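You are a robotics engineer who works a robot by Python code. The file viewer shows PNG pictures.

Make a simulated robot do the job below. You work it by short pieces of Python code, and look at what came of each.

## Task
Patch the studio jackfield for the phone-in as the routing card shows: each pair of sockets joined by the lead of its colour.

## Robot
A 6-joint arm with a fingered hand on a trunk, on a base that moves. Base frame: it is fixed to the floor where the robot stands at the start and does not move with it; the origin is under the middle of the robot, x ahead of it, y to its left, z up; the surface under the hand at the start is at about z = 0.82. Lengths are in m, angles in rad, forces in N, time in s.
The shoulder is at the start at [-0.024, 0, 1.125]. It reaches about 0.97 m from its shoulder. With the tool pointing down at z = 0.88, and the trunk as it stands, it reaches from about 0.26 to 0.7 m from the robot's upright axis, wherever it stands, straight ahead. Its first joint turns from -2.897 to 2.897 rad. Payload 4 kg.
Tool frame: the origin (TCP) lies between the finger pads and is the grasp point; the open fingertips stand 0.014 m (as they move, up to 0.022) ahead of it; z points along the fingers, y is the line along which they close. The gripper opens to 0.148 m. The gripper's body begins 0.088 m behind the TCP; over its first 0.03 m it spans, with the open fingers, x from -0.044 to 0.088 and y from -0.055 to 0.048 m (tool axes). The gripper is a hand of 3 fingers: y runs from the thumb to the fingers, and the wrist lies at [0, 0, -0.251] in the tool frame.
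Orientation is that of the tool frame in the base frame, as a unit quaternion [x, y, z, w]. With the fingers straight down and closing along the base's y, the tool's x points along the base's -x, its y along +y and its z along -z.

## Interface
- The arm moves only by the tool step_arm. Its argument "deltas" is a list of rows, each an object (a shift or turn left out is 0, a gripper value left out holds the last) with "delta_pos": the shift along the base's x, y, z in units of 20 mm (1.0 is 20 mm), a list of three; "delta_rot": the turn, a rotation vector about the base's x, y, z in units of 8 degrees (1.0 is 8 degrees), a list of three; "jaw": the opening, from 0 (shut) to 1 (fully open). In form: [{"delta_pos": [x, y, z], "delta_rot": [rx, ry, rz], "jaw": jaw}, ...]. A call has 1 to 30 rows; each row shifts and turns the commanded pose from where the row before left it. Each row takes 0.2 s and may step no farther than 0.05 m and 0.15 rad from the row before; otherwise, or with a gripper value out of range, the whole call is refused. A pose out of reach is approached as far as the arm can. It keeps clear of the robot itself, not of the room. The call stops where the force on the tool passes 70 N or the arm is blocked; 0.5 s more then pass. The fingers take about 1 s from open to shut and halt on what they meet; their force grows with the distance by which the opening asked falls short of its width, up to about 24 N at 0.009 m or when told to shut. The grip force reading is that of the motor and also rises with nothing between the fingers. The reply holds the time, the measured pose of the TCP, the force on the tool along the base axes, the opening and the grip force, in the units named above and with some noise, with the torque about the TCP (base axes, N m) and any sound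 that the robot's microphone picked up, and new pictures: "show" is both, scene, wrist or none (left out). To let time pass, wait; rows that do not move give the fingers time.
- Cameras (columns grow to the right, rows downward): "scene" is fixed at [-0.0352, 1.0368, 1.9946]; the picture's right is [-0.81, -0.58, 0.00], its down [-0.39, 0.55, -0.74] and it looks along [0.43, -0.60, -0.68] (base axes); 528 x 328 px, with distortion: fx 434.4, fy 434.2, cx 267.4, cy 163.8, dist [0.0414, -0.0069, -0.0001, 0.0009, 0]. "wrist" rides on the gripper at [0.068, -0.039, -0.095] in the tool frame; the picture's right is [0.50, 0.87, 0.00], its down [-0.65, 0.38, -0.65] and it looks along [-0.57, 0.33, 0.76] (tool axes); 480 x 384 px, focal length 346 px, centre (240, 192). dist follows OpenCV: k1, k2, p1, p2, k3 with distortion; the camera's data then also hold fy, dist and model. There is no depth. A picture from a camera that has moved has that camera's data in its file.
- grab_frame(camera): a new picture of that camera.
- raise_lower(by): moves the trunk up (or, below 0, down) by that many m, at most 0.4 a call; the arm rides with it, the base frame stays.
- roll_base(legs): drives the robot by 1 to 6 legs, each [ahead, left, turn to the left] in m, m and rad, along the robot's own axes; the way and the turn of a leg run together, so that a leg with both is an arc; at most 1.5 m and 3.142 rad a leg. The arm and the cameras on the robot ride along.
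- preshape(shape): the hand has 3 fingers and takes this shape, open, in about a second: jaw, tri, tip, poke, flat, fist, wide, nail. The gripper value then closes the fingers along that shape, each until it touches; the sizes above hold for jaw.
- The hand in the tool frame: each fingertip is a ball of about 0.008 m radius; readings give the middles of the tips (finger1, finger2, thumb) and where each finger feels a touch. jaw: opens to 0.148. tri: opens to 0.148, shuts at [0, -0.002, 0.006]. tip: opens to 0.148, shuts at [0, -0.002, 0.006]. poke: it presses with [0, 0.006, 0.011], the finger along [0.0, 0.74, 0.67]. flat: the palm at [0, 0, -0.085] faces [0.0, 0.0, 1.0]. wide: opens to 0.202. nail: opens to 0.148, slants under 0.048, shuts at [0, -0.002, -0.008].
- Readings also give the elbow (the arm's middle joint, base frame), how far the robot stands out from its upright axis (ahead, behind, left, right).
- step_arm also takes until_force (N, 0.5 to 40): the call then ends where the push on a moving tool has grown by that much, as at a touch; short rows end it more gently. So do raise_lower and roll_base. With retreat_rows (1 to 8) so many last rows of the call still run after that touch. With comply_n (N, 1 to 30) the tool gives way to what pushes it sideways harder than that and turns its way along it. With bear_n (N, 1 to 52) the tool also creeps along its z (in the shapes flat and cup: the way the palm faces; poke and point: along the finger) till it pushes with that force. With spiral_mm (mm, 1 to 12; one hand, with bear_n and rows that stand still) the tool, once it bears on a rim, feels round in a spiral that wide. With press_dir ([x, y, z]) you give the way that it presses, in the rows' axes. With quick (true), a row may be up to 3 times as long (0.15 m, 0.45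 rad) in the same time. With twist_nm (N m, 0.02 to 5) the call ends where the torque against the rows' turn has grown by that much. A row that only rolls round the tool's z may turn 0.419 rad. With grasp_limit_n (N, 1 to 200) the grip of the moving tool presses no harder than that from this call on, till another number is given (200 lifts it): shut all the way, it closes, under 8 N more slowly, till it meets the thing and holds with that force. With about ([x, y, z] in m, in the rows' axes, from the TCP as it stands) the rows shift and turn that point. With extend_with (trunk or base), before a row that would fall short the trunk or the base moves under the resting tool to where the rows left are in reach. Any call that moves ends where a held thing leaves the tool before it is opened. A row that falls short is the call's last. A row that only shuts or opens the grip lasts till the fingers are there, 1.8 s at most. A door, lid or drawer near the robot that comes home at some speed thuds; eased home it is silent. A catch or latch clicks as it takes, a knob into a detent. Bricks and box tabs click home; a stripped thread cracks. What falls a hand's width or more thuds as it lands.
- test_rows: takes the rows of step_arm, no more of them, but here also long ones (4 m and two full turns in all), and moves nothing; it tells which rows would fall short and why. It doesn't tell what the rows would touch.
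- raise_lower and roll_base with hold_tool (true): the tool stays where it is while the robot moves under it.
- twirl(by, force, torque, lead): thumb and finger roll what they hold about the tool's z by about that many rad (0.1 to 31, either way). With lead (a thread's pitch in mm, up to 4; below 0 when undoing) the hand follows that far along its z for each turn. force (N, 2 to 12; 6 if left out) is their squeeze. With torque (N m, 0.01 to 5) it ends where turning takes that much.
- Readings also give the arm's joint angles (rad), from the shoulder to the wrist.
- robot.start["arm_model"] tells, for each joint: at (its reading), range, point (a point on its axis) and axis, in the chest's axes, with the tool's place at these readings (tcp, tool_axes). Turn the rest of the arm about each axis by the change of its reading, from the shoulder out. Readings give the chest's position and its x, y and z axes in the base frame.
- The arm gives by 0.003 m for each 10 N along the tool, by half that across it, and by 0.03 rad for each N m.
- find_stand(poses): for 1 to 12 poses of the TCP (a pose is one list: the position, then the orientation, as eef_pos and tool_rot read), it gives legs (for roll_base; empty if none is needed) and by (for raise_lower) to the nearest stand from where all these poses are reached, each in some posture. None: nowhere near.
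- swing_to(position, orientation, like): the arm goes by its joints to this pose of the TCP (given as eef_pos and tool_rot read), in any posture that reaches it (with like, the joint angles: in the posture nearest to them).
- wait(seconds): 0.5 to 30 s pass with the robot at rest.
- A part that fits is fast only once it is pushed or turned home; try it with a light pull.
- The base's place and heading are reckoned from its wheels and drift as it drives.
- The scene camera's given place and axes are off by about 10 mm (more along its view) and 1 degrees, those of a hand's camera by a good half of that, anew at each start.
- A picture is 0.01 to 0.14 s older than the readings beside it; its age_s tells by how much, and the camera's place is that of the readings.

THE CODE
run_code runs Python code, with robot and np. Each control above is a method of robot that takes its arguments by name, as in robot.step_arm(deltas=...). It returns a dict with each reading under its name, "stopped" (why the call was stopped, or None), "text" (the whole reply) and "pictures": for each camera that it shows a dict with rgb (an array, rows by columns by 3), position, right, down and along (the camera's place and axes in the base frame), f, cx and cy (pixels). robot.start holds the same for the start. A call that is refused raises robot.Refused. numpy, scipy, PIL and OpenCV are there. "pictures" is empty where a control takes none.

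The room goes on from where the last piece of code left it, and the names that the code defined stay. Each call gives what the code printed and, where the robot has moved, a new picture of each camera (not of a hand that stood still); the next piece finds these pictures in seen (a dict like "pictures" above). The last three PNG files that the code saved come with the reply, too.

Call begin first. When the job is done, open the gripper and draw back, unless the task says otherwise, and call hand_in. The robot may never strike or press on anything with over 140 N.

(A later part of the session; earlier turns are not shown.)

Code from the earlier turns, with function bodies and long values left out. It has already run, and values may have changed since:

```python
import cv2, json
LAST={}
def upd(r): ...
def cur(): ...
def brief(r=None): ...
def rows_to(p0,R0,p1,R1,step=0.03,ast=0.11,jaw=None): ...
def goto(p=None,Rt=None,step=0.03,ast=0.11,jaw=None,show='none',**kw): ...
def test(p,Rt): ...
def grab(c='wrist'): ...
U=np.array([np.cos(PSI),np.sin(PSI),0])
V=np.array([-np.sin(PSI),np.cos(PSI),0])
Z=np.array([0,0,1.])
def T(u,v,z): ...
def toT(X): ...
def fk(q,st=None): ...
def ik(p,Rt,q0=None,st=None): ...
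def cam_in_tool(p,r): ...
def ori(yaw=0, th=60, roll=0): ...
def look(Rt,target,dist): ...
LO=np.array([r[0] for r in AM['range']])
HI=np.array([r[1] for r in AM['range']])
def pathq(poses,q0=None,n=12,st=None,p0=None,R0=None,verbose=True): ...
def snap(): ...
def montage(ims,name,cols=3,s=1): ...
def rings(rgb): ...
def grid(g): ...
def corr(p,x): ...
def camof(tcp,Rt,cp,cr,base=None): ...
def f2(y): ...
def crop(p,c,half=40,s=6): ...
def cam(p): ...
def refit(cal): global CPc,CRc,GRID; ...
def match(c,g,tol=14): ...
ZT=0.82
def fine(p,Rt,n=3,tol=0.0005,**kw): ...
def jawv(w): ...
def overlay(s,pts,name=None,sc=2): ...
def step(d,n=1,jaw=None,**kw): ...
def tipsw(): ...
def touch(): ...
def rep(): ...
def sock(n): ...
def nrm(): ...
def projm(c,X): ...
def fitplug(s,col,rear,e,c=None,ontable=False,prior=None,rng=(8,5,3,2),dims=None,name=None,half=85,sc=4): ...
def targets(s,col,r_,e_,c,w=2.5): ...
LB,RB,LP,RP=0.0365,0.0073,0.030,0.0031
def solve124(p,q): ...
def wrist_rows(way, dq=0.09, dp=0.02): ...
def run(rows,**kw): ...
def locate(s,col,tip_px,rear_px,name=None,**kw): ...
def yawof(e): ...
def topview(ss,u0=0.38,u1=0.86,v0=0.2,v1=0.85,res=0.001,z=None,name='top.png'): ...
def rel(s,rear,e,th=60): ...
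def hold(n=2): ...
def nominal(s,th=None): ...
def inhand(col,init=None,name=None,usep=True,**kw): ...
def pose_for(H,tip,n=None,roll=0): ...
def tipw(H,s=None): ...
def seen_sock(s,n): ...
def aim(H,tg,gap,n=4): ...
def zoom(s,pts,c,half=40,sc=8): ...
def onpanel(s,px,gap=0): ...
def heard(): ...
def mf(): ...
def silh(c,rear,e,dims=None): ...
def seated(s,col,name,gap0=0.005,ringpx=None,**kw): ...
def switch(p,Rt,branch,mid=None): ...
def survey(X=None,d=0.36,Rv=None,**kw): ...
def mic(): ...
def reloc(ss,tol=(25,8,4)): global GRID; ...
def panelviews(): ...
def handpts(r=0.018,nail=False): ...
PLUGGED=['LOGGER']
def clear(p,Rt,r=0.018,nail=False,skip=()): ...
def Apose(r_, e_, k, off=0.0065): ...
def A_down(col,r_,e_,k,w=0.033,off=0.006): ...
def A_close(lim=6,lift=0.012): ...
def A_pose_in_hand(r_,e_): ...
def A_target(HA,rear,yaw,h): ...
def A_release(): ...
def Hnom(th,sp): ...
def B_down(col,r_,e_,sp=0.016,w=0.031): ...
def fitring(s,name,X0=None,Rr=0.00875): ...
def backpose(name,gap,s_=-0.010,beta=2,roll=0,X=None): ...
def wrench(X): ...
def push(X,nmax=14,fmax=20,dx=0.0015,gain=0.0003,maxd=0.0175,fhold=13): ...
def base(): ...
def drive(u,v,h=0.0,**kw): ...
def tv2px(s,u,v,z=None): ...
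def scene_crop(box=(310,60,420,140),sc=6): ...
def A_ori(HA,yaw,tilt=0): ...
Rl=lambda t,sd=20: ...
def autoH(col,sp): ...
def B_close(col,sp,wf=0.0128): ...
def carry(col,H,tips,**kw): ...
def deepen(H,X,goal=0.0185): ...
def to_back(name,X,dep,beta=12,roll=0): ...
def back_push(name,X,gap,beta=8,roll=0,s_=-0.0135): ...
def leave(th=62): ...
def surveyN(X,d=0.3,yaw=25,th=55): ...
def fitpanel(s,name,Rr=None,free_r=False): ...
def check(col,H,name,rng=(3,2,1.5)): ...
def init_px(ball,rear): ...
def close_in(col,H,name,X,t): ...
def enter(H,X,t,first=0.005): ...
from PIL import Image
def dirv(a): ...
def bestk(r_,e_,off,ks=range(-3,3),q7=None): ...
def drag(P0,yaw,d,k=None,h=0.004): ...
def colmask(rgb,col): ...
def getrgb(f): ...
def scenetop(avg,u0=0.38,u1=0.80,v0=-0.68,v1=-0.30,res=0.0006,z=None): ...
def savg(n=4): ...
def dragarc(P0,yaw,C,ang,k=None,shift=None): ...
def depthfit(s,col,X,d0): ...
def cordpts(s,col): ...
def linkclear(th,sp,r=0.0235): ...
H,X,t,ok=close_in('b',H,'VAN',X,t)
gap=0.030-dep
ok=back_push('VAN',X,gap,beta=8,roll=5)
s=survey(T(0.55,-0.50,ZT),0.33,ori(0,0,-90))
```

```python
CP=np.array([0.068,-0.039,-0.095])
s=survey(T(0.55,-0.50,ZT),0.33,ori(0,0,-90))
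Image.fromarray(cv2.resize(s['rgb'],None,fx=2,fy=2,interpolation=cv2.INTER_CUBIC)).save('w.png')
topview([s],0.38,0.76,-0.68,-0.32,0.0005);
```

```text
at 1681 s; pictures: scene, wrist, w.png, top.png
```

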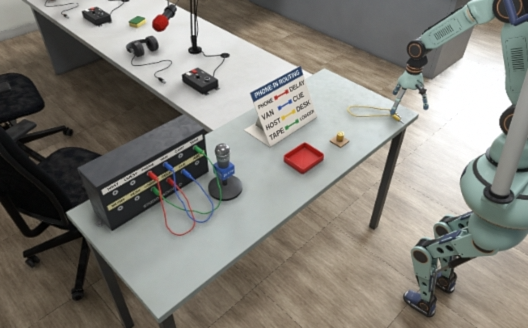

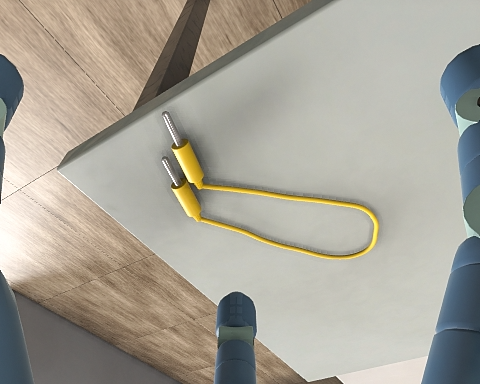

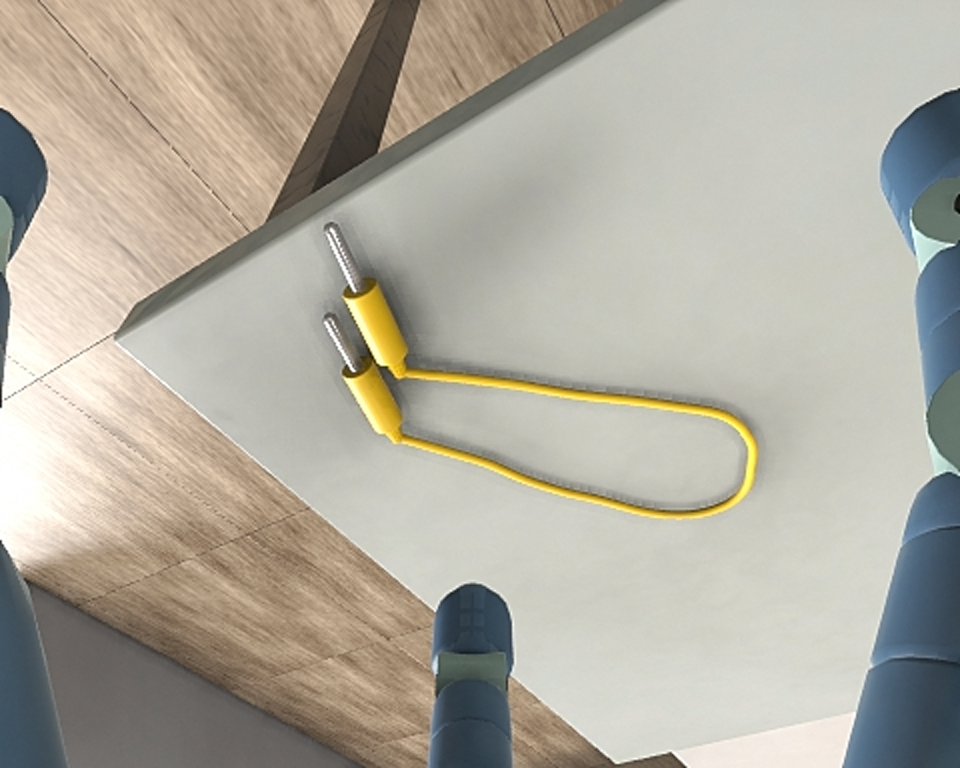

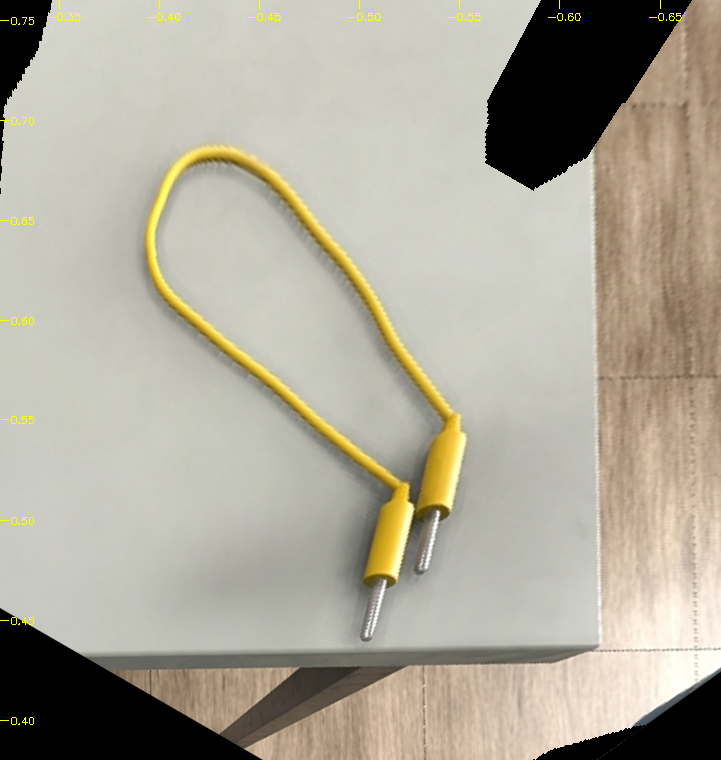

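```python
dragarc(T(0.556,-0.4735,ZT),50,T(0.556,-0.4735,ZT),12,shift=0.04*U+0.085*V)
s=survey(T(0.58,-0.46,ZT),0.33,ori(0,0,-90))
topview([s],0.40,0.78,-0.64,-0.25,0.0005);
```

```text
stopped in row 13: the force on the tool changed by as much as was asked; the commanded pose now lies on the row's line, as far along as the tool got
w 0.0001 gf 5.4 F [-0.04, -0.4, 1.18] z 0.8369 tips [[0.0072, 0.0047, 0.0059], [-0.0053, 0.0024, 0.0075], [-0.0002, -0.0056, 0.006]] [] [0.831  0.8294 0.8309] None
w 0.0001 gf 4.8 F [0.0, -1.0, 1.7] z 0.8371 tips [[0.0061, 0.0031, 0.0041], [-0.0053, 0.0024, 0.0075], [-0.0002, -0.0056, 0.006]] [] [0.833  0.8296 0.8311] None
at 1710 s; pictures: scene, wrist, a.png, top.png
```

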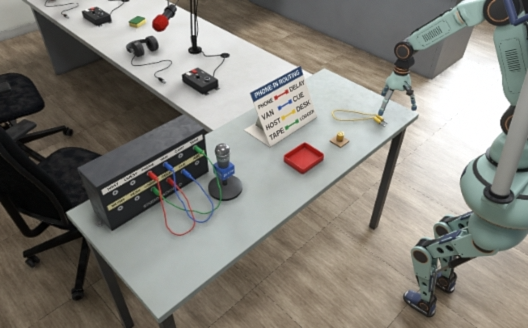

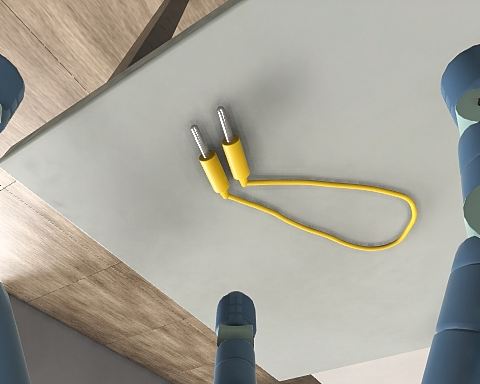

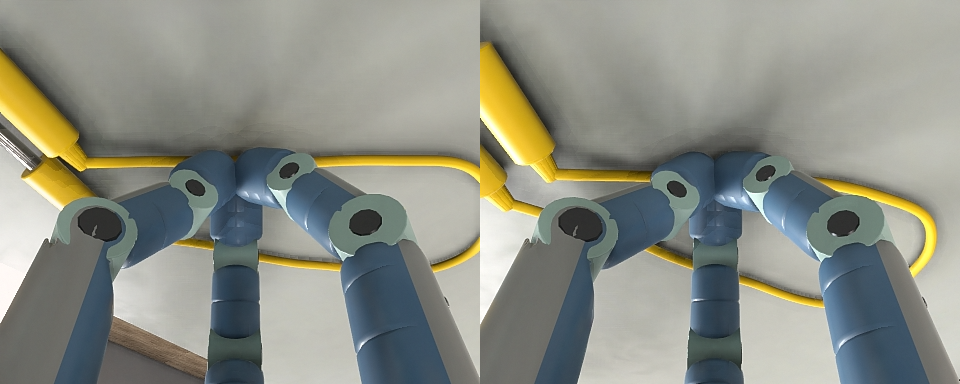

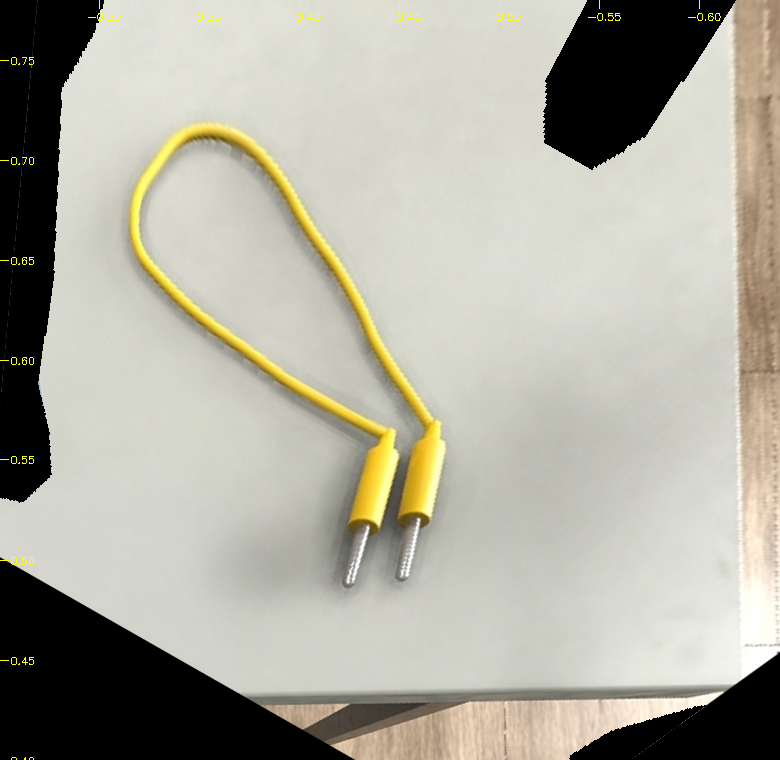

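```python
rR,eR,info=locate(s,'y',(194,126),(221,189));i1=info['im']
rL,eL,info=locate(s,'y',(220,107),(241,175));montage([i1,info['im']],'a.png',2,0.7)
drag(rR+eR*LB*0.5,yawof(eR),-eR*0.07,h=0.0146)
s=survey(T(0.60,-0.45,ZT),0.33,ori(0,0,-90))
topview([s],0.40,0.78,-0.64,-0.25,0.0005);
```

```text
rear [ 0.5547 -0.4619  0.8273] yaw 169.0 len 0.0676 48 0.89
rear [ 0.5506 -0.4399  0.8273] yaw 164.8 len 0.0669 46 0.74
stopped in row 7: the force on the tool changed by as much as was asked; the commanded pose now lies on the row's line, as far along as the tool got
w 0.0 gf 4.4 F [0.29, 0.17, 0.1] z 0.8502 tips [[0.0058, 0.0036, 0.0069], [-0.006, 0.0034, 0.0069], [-0.0003, -0.0082, 0.0065]] [] [0.8433 0.8433 0.8437] None
w 0.0 gf 4.7 F [0.04, -0.07, 1.55] z 0.85 tips [[0.0058, 0.0036, 0.0069], [-0.006, 0.0034, 0.0069], [-0.0003, -0.0082, 0.0065]] [] [0.8431 0.8431 0.8435] None
w 0.0 gf 4.8 F [-1.0, -0.7, 0.2] z 0.8498 tips [[0.0058, 0.0036, 0.0069], [-0.006, 0.0034, 0.0069], [-0.0003, -0.0082, 0.0065]] [] [0.8429 0.8429 0.8433] None
at 1735 s; pictures: scene, wrist, a.png, top.png
```

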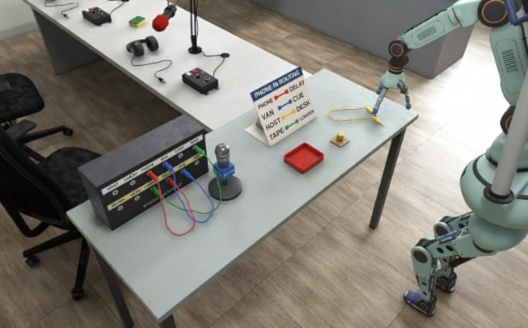

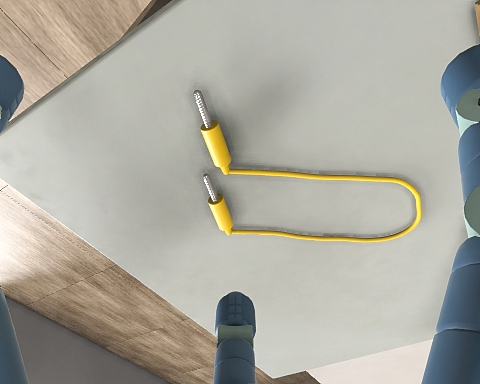

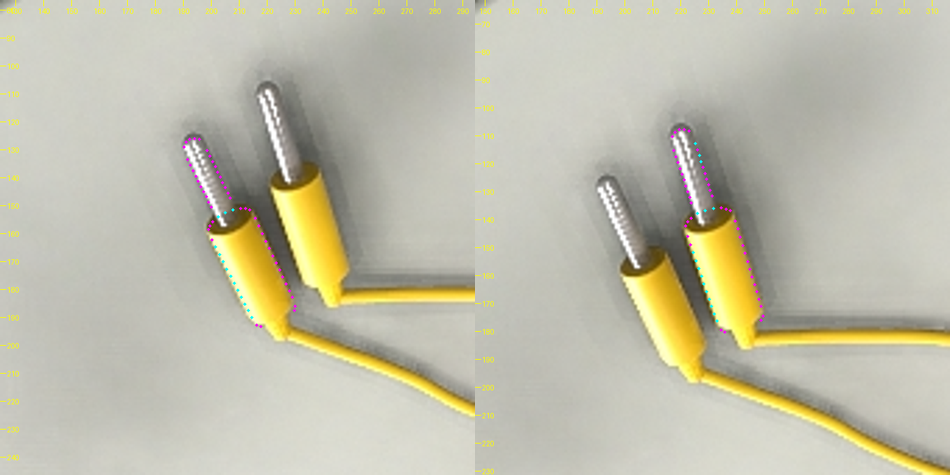

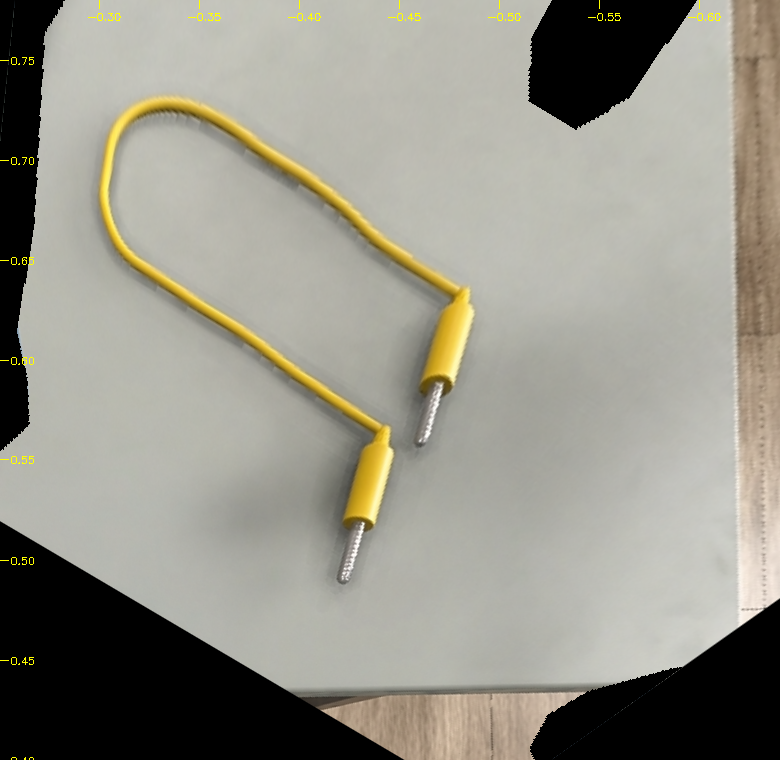

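```python
_cm=colmask
def colmask(rgb,col):
    if col=='y':
        h=cv2.cvtColor(rgb,cv2.COLOR_RGB2HSV).astype(int);H_,S_,V_=h[...,0],h[...,1],h[...,2]
        return (H_>17)&(H_<33)&((S_>125)|((S_>55)&(V_>225)))&(V_>30)
    return _cm(rgb,col)
rR,eR,info=locate(s,'y',(205,175),(226,227),name='a.png')
for k in range(-3,3):
    p,Rt,l=Apose(rR,eR,k,0.006);q,er=ik(p+Z*0.02,Rt);print(k,'lone',round(yawof(l)),q.round(2),round(er,5),np.degrees((Rt*cur()[1].inv()).magnitude()).round())
print(LAST['joint angles'],LO,HI)
```

```text
rear [ 0.6205 -0.4761  0.8273] yaw 164.6 len 0.0684 59 0.77
-3 lone -105 [0.05 0.8  0.   1.43 0.01 0.77 0.73] 0.0 75.0
-2 lone 75 [ 0.07  0.8   0.    1.45  0.01  0.76 -0.34] 0.0 15.0
-1 lone -105 [ 0.05  0.8   0.    1.43  0.01  0.77 -1.36] 0.0 45.0
0 lone 75 [ 0.07  0.8   0.    1.45  0.01  0.76 -2.43] 0.0 105.0
1 lone -105 [ 0.05  0.8   0.    1.43  0.01  0.77 -3.46] 0.0 165.0
2 lone 75 [0.07 0.8  0.   1.45 0.01 0.76 1.76] 0.0 135.0
[-0.113, 0.33, 0.0, 1.902, -0.012, 0.777, -0.398] [-2.8623 -1.4661  0.      0.0349 -2.8623 -2.0071 -3.002 ] [2.8623 2.0595 0.     2.5656 2.8623 2.0071 3.002 ]
at 1735 s; pictures: a.png
```

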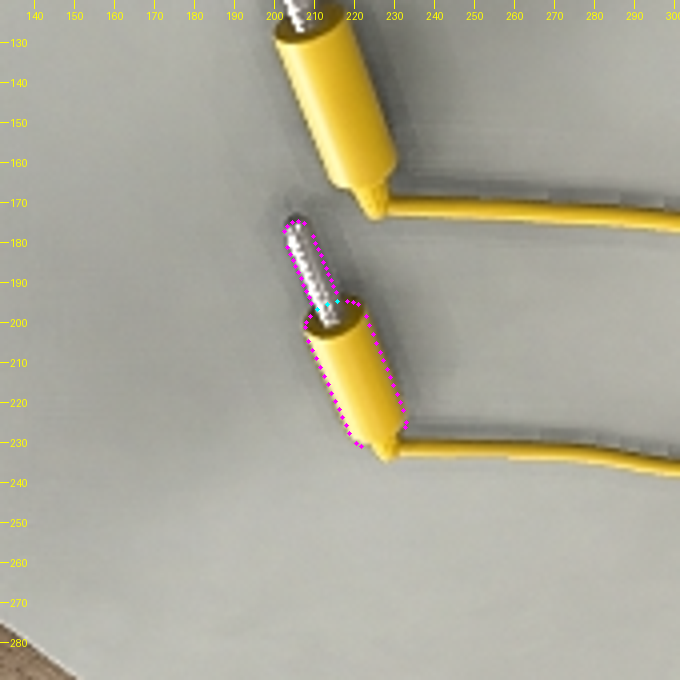

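```python
r_,e_=A_down('y',rR,eR,0)
if tipsw()[:,2].max()<0.8305:
    import shutil;shutil.copy('a.png','b.png')
    HA=A_pose_in_hand(r_,e_);A_close(6,0.012);print(HA,LAST['joint angles'])
```

```text
[ 0.6179 -0.4758  0.8273] 164.12294240121173 28 0.54
w 0.033 gf 0.1 F [-0.1, -0.7, 0.7] z 0.819 tips [[0.0209, 0.0133, -0.008], [-0.021, 0.012, -0.0081], [-0.0002, -0.0237, -0.0081]] ['touch: [-, [-0.016, 0.0086, 0.0001], -]'] [0.827  0.8271 0.8271] stopped in row 16: the force on the tool changed by as much as was asked; the commanded pose now lies on the row's line, as far along as the tool got
w 0.0187 gf 6.3 F [0.16, 0.21, 1.34] z 0.8183 tips [[0.0121, 0.0047, -0.0099], [-0.015, 0.009, -0.0095], [0.0003, -0.0158, -0.0094]] ['touch: [[0.0088, 0.0081, -0.0106], [-0.0117, 0.0062, -0.0094], [-0.0058, -0.0131, -0.0094]]'] [0.8282 0.8278 0.8277] None
w 0.0181 gf 6.0 F [0.18, -0.17, -0.17] z 0.8302 tips [[0.012, 0.006, -0.0102], [-0.015, 0.009, -0.0095], [0.0003, -0.0158, -0.0094]] ['touch: [[0.0084, 0.0089, -0.0087], [-0.0102, 0.0053, -0.0082], [-0.0048, -0.013, -0.0084]]'] [0.8404 0.8397 0.8396] None
(array([-0.0154, -0.0123, -0.008 ]), array([0.5034, 0.8641, 0.    ])) [0.07, 0.819, 0.0, 1.456, 0.012, 0.738, -2.419]
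at 1757 s; pictures: scene, wrist, b.png, a.png
```

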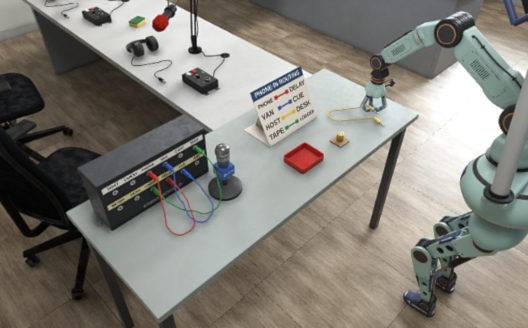

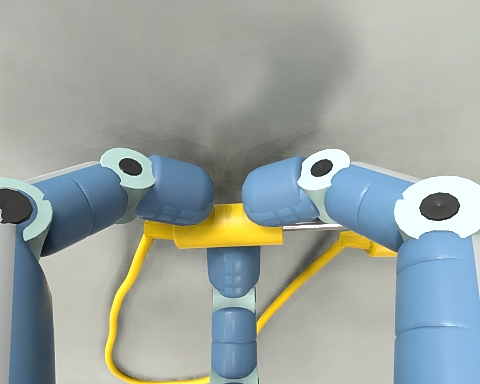

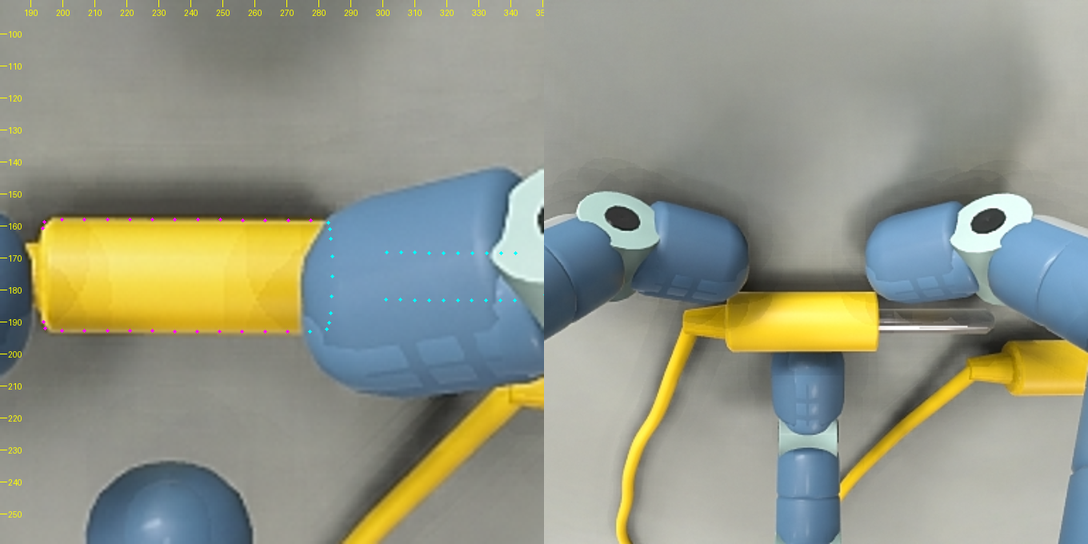

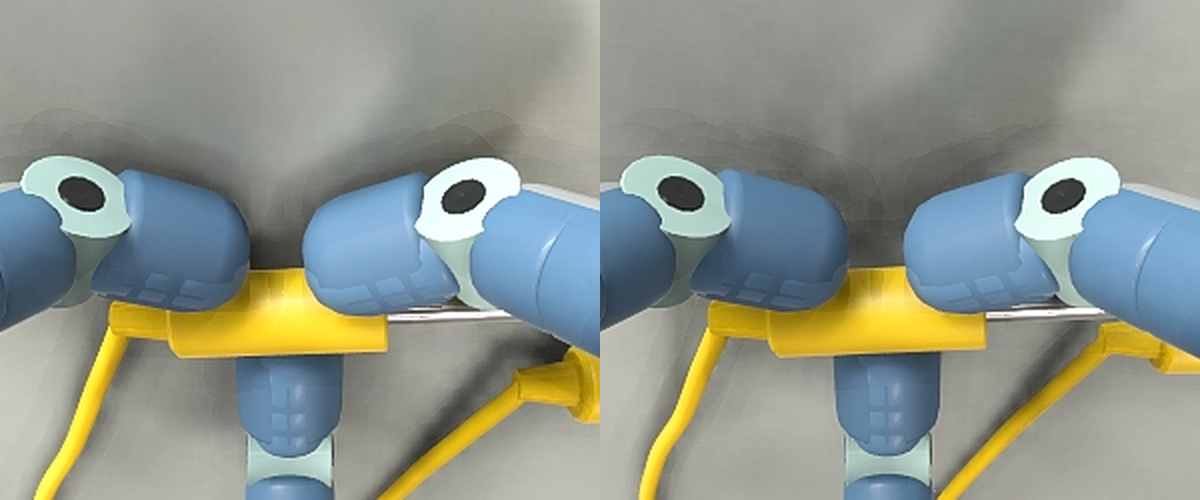

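```python
step(Z*0,1,jaw=0.0,grasp_limit_n=10);hold();rep()
W=[(T(0.61,-0.46,0.92),A_ori(HA,164,0)),(T(0.62,-0.42,1.05),A_ori(HA,150,4)),(T(0.60,-0.41,1.20),A_ori(HA,130,12)),(T(0.59,-0.41,1.28),A_ori(HA,110,18)),(T(0.58,-0.41,1.375),A_ori(HA,90,22)),(T(0.56,-0.42,1.375),A_ori(HA,0,22))]
ok,_=pathq(W);assert ok
sc=[]
for w in W[:4]:
    goto(*w,step=0.006,ast=0.04);hold();sc.append(scene_crop((305,35,425,135),4))
rep();montage(sc,'b.png',2)
```

```text
w 0.0155 gf 9.8 F [-0.09, -0.04, -0.45] z 0.8302 tips [[0.011, 0.0046, -0.0107], [-0.0143, 0.0073, -0.0101], [0.0002, -0.0128, -0.0098]] ['touch: [[0.0073, 0.0053, -0.009], [-0.0103, 0.0047, -0.0103], [-0.0031, -0.0117, -0.0086]]'] [0.8409 0.8403 0.84  ] None
[ 0.61 -0.46  0.92] q [ 0.04  0.69  0.    1.4   0.01  0.91 -2.38] min|q6| 0.75 margin 0.59 err 0.0000 jump 0.02
[ 0.62 -0.42  1.05] q [-0.03  0.52  0.    1.32 -0.01  1.1  -2.06] min|q6| 0.93 margin 0.64 err 0.0000 jump 0.03
[ 0.6  -0.41  1.2 ] q [-0.05  0.29  0.    1.28 -0.02  1.23 -1.69] min|q6| 1.11 margin 0.77 err 0.0000 jump 0.03
[ 0.59 -0.41  1.28] q [-0.06  0.19  0.    1.21 -0.02  1.29 -1.34] min|q6| 1.24 margin 0.71 err 0.0000 jump 0.03
[ 0.58  -0.41   1.375] q [-0.06  0.19  0.    0.94 -0.03  1.49 -0.99] min|q6| 1.31 margin 0.52 err 0.0000 jump 0.03
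[ 0.56  -0.42   1.375] q [-0.04  0.12  0.    1.05 -0.02  1.46  0.56] min|q6| 1.46 margin 0.52 err 0.0000 jump 0.13
w 0.0148 gf 10.1 F [0.11, 0.1, -0.42] z 1.2813 tips [[0.0101, 0.0025, -0.0105], [-0.0152, 0.0073, -0.0086], [0.0002, -0.0128, -0.0098]] ['touch: [[0.0066, 0.0037, -0.0089], [-0.0095, 0.0043, -0.0097], [-0.0028, -0.0105, -0.0081]]'] [1.2885 1.2944 1.2898] None
at 1782 s; pictures: scene, wrist, b.png
```

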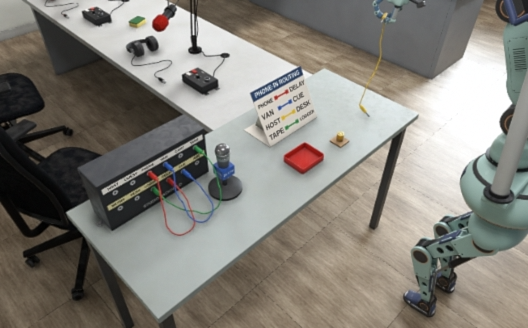

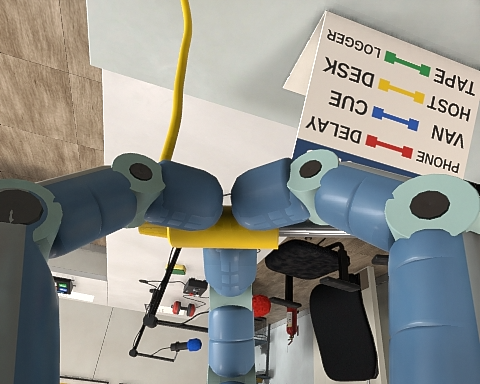

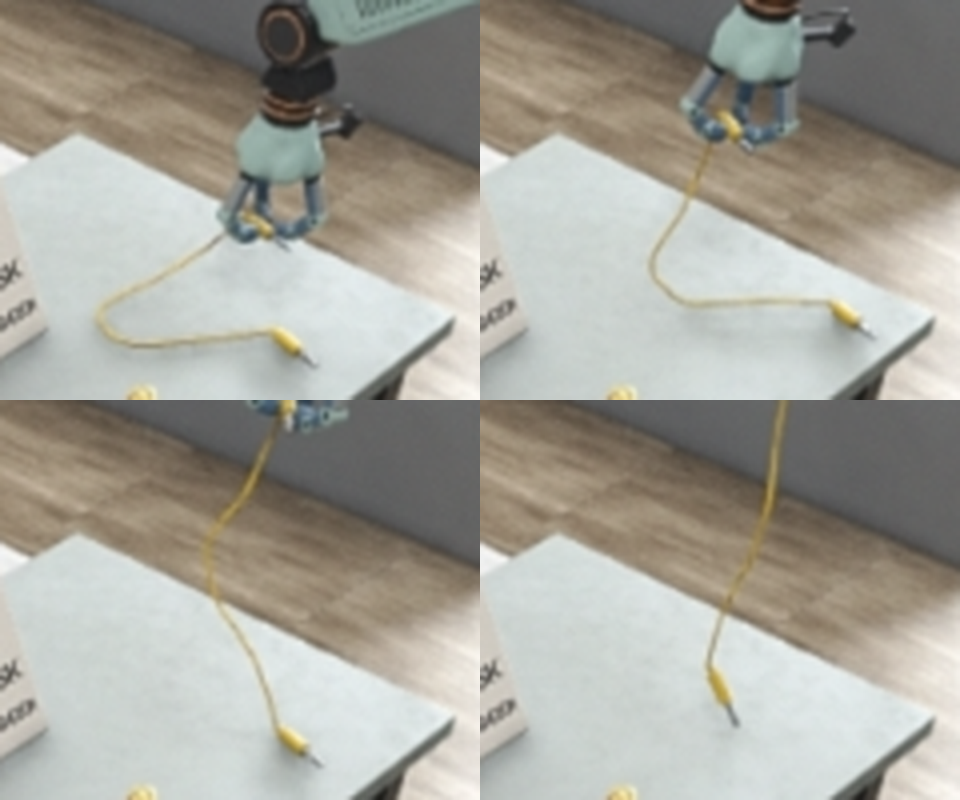

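```python
goto(*W[4],step=0.005,ast=0.04);goto(T(0.53,-0.43,1.38),A_ori(HA,0,22),step=0.006,ast=0.05);upd(robot.wait(seconds=3));rep()
a=scene_crop((305,15,445,135),4)
if LAST['grip_force']>8:
    drive(0.04,0.04,until_force=15);rep()
    drive(0.07,0.52,until_force=15);rep();print(toT(cur()[0]))
Image.fromarray(a).save('b.png')
```

```text
w 0.014 gf 10.5 F [0.03, -0.06, -0.46] z 1.3797 tips [[0.0101, 0.0025, -0.0105], [-0.0152, 0.0073, -0.0086], [0.0002, -0.0128, -0.0098]] ['touch: [[0.0054, 0.0055, -0.0089], [-0.0105, 0.0038, -0.0093], [-0.0032, -0.0095, -0.0081]]'] [1.3922 1.3872 1.3846] None
base (array([0.043 , 0.0479]), 0.0050000000000000044) None []
w 0.0142 gf 10.2 F [0.1, -1.1, -1.2] z 1.3796 tips [[0.0103, 0.0021, -0.0116], [-0.0152, 0.0073, -0.0086], [-0.0006, -0.0118, -0.0099]] ['touch: [[0.0047, 0.0042, -0.0091], [-0.0109, 0.0034, -0.0096], [-0.0031, -0.0086, -0.0093]]'] [1.393  1.3871 1.3847] None
base (array([0.075 , 0.5265]), -0.0069999999999999785) None []
w 0.0143 gf 10.5 F [0.9, 0.1, -1.0] z 1.3796 tips [[0.0096, 0.0031, -0.012], [-0.0152, 0.0073, -0.0086], [-0.0006, -0.0118, -0.0099]] ['touch: [[0.0053, 0.0038, -0.0092], [-0.0103, 0.0038, -0.0094], [-0.0025, -0.0102, -0.0087]]'] [1.3936 1.3871 1.3848] None
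[0.5621 0.5303 1.3796]
at 1821 s; pictures: scene, wrist, b.png
```

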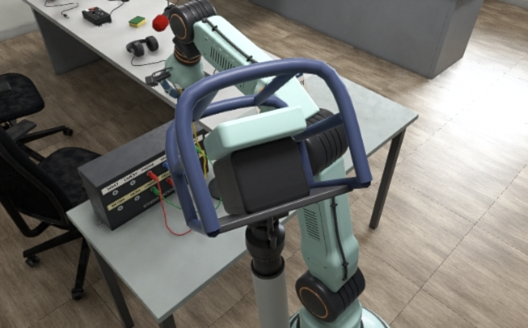

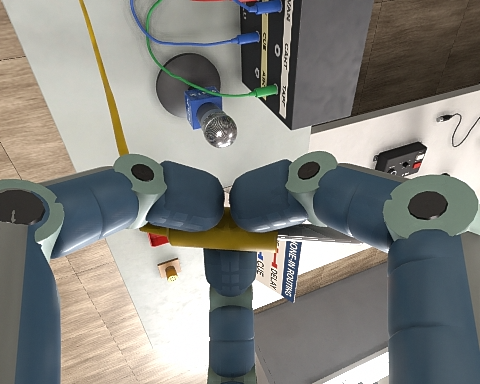

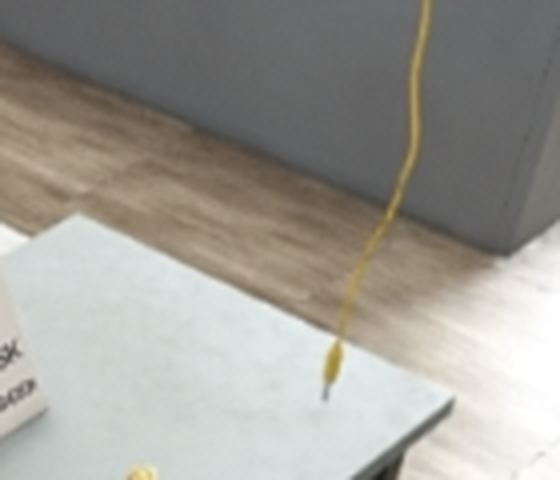

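```python
W=[(T(0.57,0.66,1.38),Rl(25,5)),(T(0.735,0.665,1.34),Rl(35,5)),(T(0.735,0.665,1.30),Rl(35,5)),(T(0.66,0.665,1.255),Rl(30,5)),(T(0.60,0.665,1.19),Rl(25,5))]
ok,_=pathq(W);assert ok
for w in W[:2]:goto(*w,step=0.008,ast=0.035)
upd(robot.wait(seconds=7));rep()
sc=[scene_crop((70,150,230,310),3)]
for w in W[2:5]:
    goto(*w,step=0.005,ast=0.03);hold();sc.append(scene_crop((70,150,230,310),3))
rep();montage(sc,'b.png',2)
```

```text
[0.57 0.66 1.38] q [-0.32  0.05  0.    1.15 -0.1   1.37  0.85] min|q6| 1.37 margin 0.58 err 0.0000 jump 0.03
[0.735 0.665 1.34 ] q [-0.25  0.43  0.    0.77 -0.1   1.21  0.8 ] min|q6| 1.21 margin 0.66 err 0.0000 jump 0.05
[0.735 0.665 1.3  ] q [-0.24  0.38  0.    0.97 -0.11  1.05  0.81] min|q6| 1.05 margin 0.75 err 0.0000 jump 0.02
[0.66  0.665 1.255] q [-0.27  0.19  0.    1.36 -0.11  0.94  0.85] min|q6| 0.94 margin 0.97 err 0.0000 jump 0.04
[0.6   0.665 1.19 ] q [-0.29  0.09  0.    1.65 -0.11  0.83  0.88] min|q6| 0.83 margin 0.92 err 0.0000 jump 0.03
w 0.0141 gf 10.1 F [0.05, -0.09, -0.54] z 1.341 tips [[0.0095, 0.0025, -0.012], [-0.0151, 0.007, -0.0094], [0.0002, -0.0121, -0.0103]] ['touch: [[0.0063, 0.0042, -0.0107], [-0.0104, 0.0051, -0.0097], [-0.0027, -0.0107, -0.0094]]'] [1.3554 1.3463 1.344 ] None
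w 0.0142 gf 10.5 F [0.01, -0.08, -0.08] z 1.1933 tips [[0.0093, 0.0021, -0.012], [-0.0149, 0.0071, -0.0079], [0.0002, -0.0121, -0.0103]] ['touch: [[0.0055, 0.0045, -0.0101], [-0.0115, 0.0038, -0.0084], [-0.0036, -0.0094, -0.0092]]'] [1.2075 1.1985 1.1989] None
at 1852 s; pictures: scene, wrist, b.png
```

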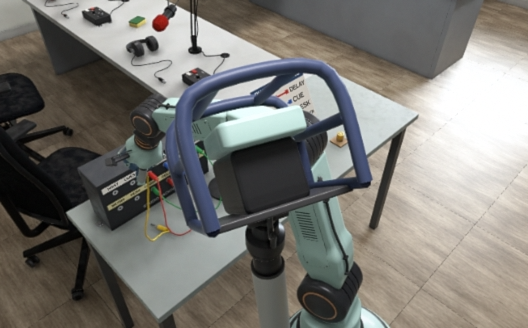

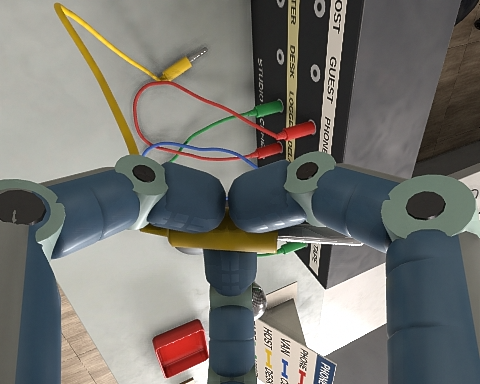

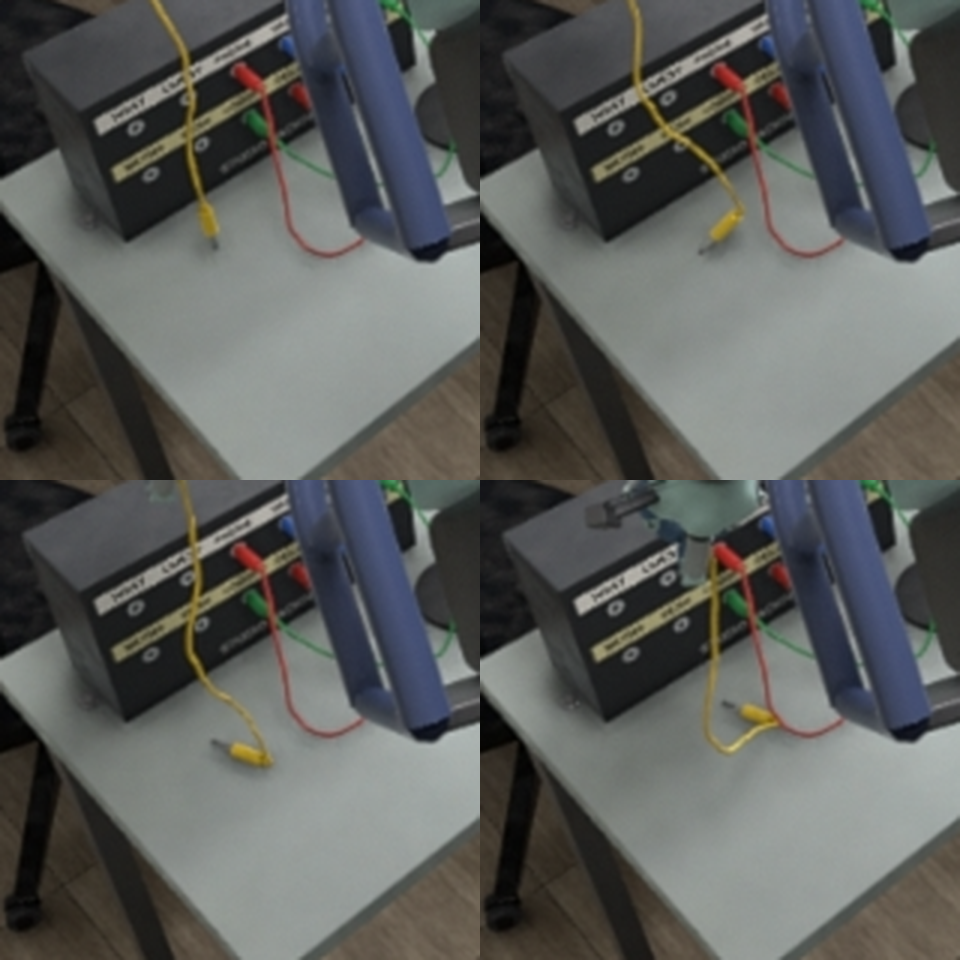

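```python
W2=[(T(0.59,0.675,1.11),Rl(18,0)),(T(0.60,0.69,1.02),Rl(10,0)),(T(0.62,0.70,0.95),Rl(4,0))]
ok,_=pathq(W2);assert ok
sc=[]
for w in W2:
    goto(*w,step=0.005,ast=0.04);hold();sc.append(scene_crop((70,160,230,320),3))
s=snap();im0=topview([s],0.42,0.82,0.42,0.82,0.0008,name=None)
rep();montage(sc+[cv2.resize(im0,(480,480))],'b.png',2)
```

```text
[0.59  0.675 1.11 ] q [-0.33  0.21  0.    1.69 -0.19  0.83  0.96] min|q6| 0.83 margin 0.88 err 0.0000 jump 0.01
[0.6  0.69 1.02] q [-0.33  0.41  0.    1.62 -0.13  0.82  0.93] min|q6| 0.82 margin 0.88 err 0.0000 jump 0.02
[0.62 0.7  0.95] q [-0.31  0.61  0.    1.47 -0.08  0.87  0.89] min|q6| 0.82 margin 0.96 err 0.0000 jump 0.02
w 0.0143 gf 10.6 F [0.12, 0.09, 0.27] z 0.9514 tips [[0.0093, 0.0021, -0.012], [-0.0154, 0.0071, -0.0078], [0.0002, -0.0121, -0.0103]] ['touch: [[0.0048, 0.0047, -0.0093], [-0.0113, 0.0052, -0.0094], [-0.0034, -0.0102, -0.0106]]'] [0.9638 0.9592 0.9609] None
at 1866 s; pictures: scene, wrist, b.png
```

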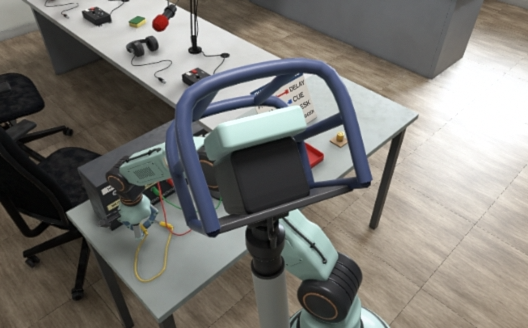

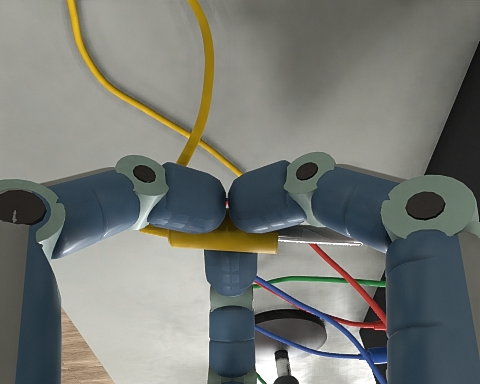

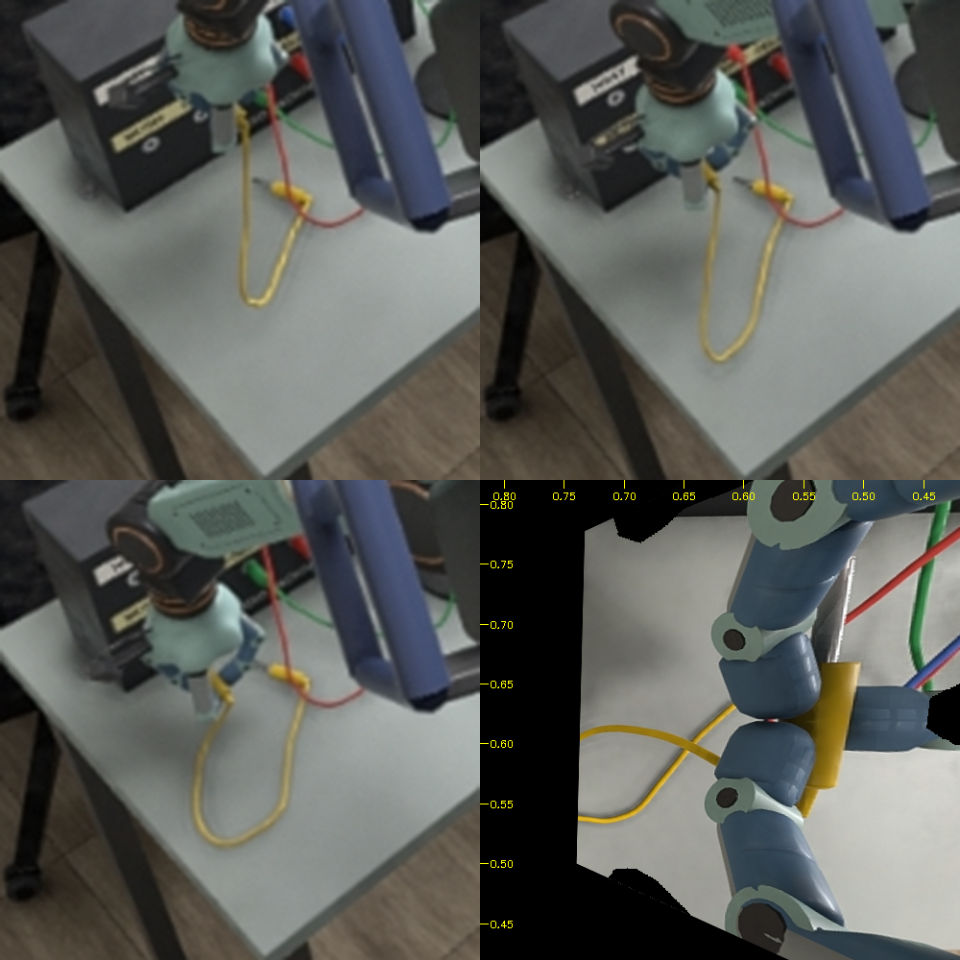

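```python
sc=[]
for w in [A_target(HA,T(0.598,0.70,0),0,0.09),A_target(HA,T(0.603,0.705,0),0,0.05),A_target(HA,T(0.61,0.705,0),0,0.018)]:
    goto(*w,step=0.004,ast=0.04,until_force=3);hold();sc.append(scene_crop((70,160,230,320),3))
rep();montage(sc,'b.png',3)
```

```text
w 0.0117 gf 9.9 F [0.07, -0.11, 0.04] z 0.8357 tips [[0.0088, 0.0024, -0.0107], [-0.0134, 0.0086, -0.0073], [0.0005, -0.0103, -0.0112]] ['touch: [[0.0058, 0.0026, -0.01], [-0.0106, 0.0045, -0.0087], [-0.0018, -0.0077, -0.008]]'] [0.8464 0.843  0.8469] None
at 1874 s; pictures: scene, wrist, b.png
```

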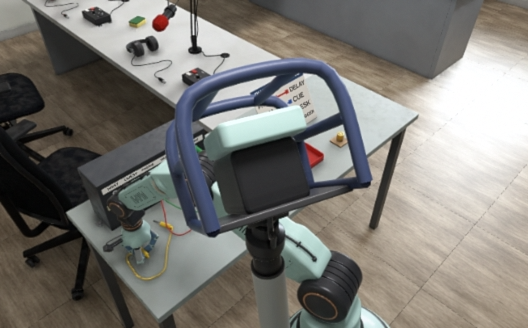

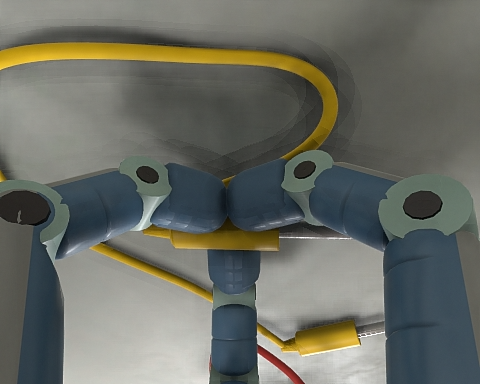

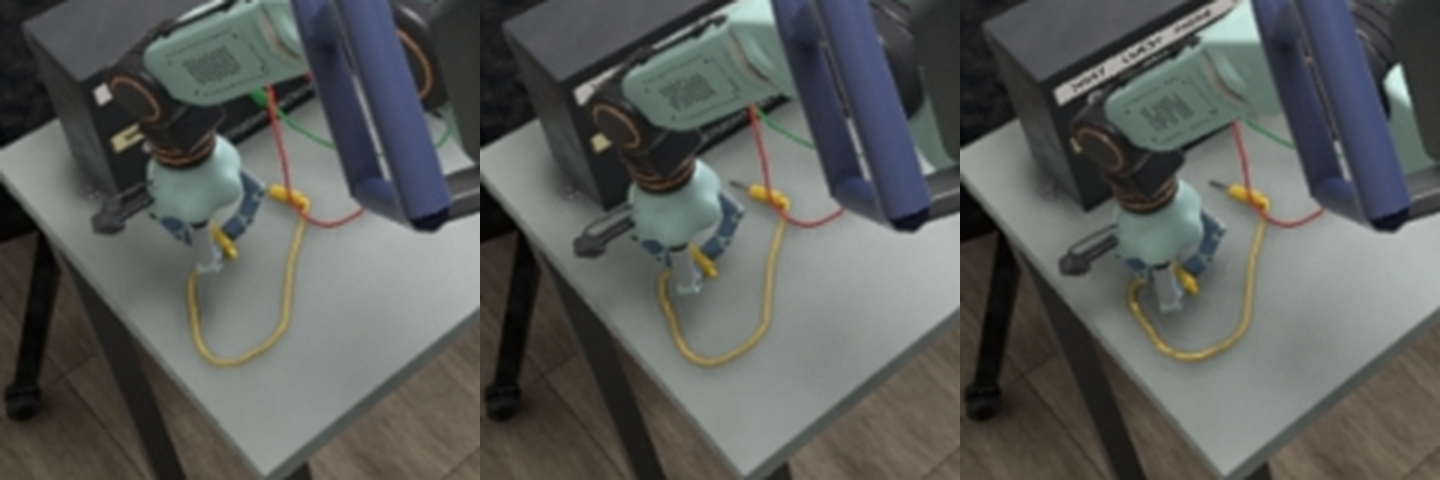

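```python
sc=[]
for w in [A_target(HA,T(0.64,0.69,0),0,0.04),A_target(HA,T(0.69,0.675,0),0,0.035),A_target(HA,T(0.69,0.675,0),0,0.018)]:
    print(clear(*w,r=0.014,nail=True))
    goto(*w,step=0.004,ast=0.04,until_force=3);hold();sc.append(scene_crop((70,160,230,320),3))
rep();montage(sc,'b.png',3)
```

```text
{'mic': 257, 'panel': 72, 'table': 40, 'LOGGER': 107, 'TAPE': 290, 'DELAY': 161, 'PHONE': 112, 'CUE': 220, 'VAN': 171}
{'mic': 242, 'panel': 22, 'table': 35, 'LOGGER': 67, 'TAPE': 267, 'DELAY': 129, 'PHONE': 81, 'CUE': 192, 'VAN': 143}
{'mic': 238, 'panel': 22, 'table': 18, 'LOGGER': 69, 'TAPE': 270, 'DELAY': 130, 'PHONE': 81, 'CUE': 193, 'VAN': 143}
w 0.0116 gf 10.1 F [-0.02, -0.07, -0.12] z 0.8362 tips [[0.009, 0.0008, -0.011], [-0.0134, 0.0086, -0.0073], [0.0005, -0.0103, -0.0112]] ['touch: [[0.005, 0.0022, -0.011], [-0.0099, 0.005, -0.0097], [-0.0032, -0.0083, -0.0087]]'] [0.8472 0.8435 0.8474] None
at 1883 s; pictures: scene, wrist, b.png
```

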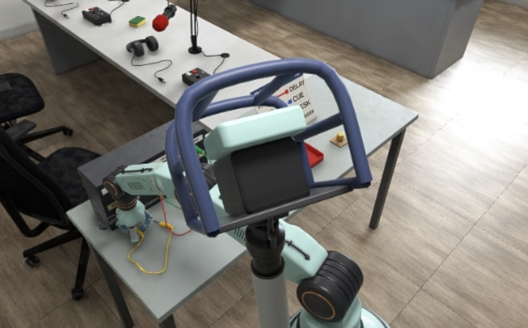

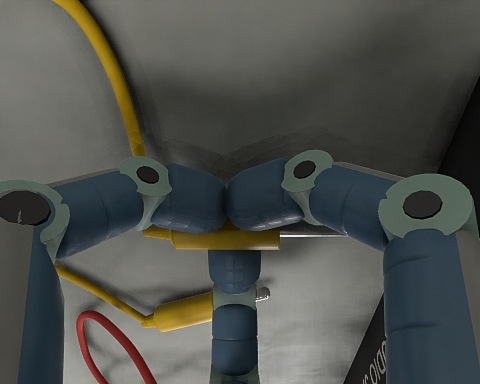

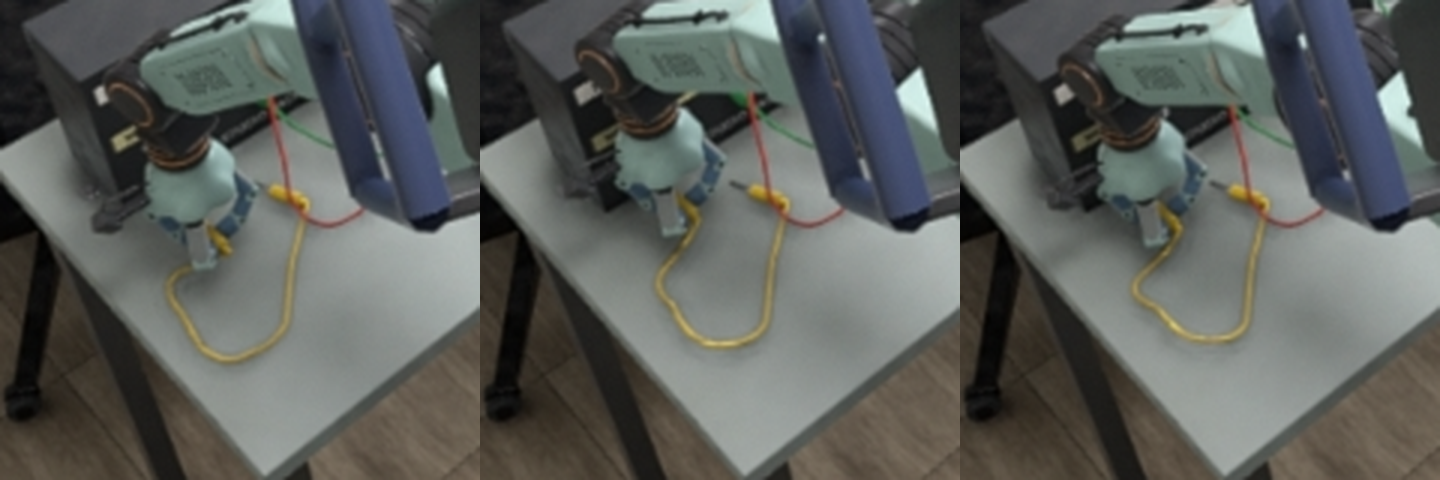

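```python
b=A_release()
goto(cur()[0]+Z*0.06-U*0.06,None,step=0.01,until_force=4)
upd(robot.preshape(shape='tri'))
goto(cur()[0]+Z*0.1-U*0.03,None)
ss=panelviews();reloc(ss)
s=survey(T(0.63,0.64,ZT),0.34,ori(0,10,-90))
topview([s],0.42,0.82,0.44,0.84,0.0006);
```

```text
[0.8137, 0.5544, 0.8207] touch
[0.6487 0.6475 1.0661] q [-0.25  0.34  0.    1.63 -0.2   0.67  0.37] min|q6| 0.67 margin 0.93 err 0.0000 jump 0.05
[0.5811 0.5582 1.04  ] q [-0.08  0.18  0.    1.96 -0.08  0.48 -0.73] min|q6| 0.48 margin 0.60 err 0.0000 jump 0.10
reloc [6, 6] rms 0.12 [0.793  0.5215 0.9371 0.0204] shift [ 0.      0.0061 -0.0015  0.0074]
at 1907 s; pictures: scene, wrist, a.png, top.png
```

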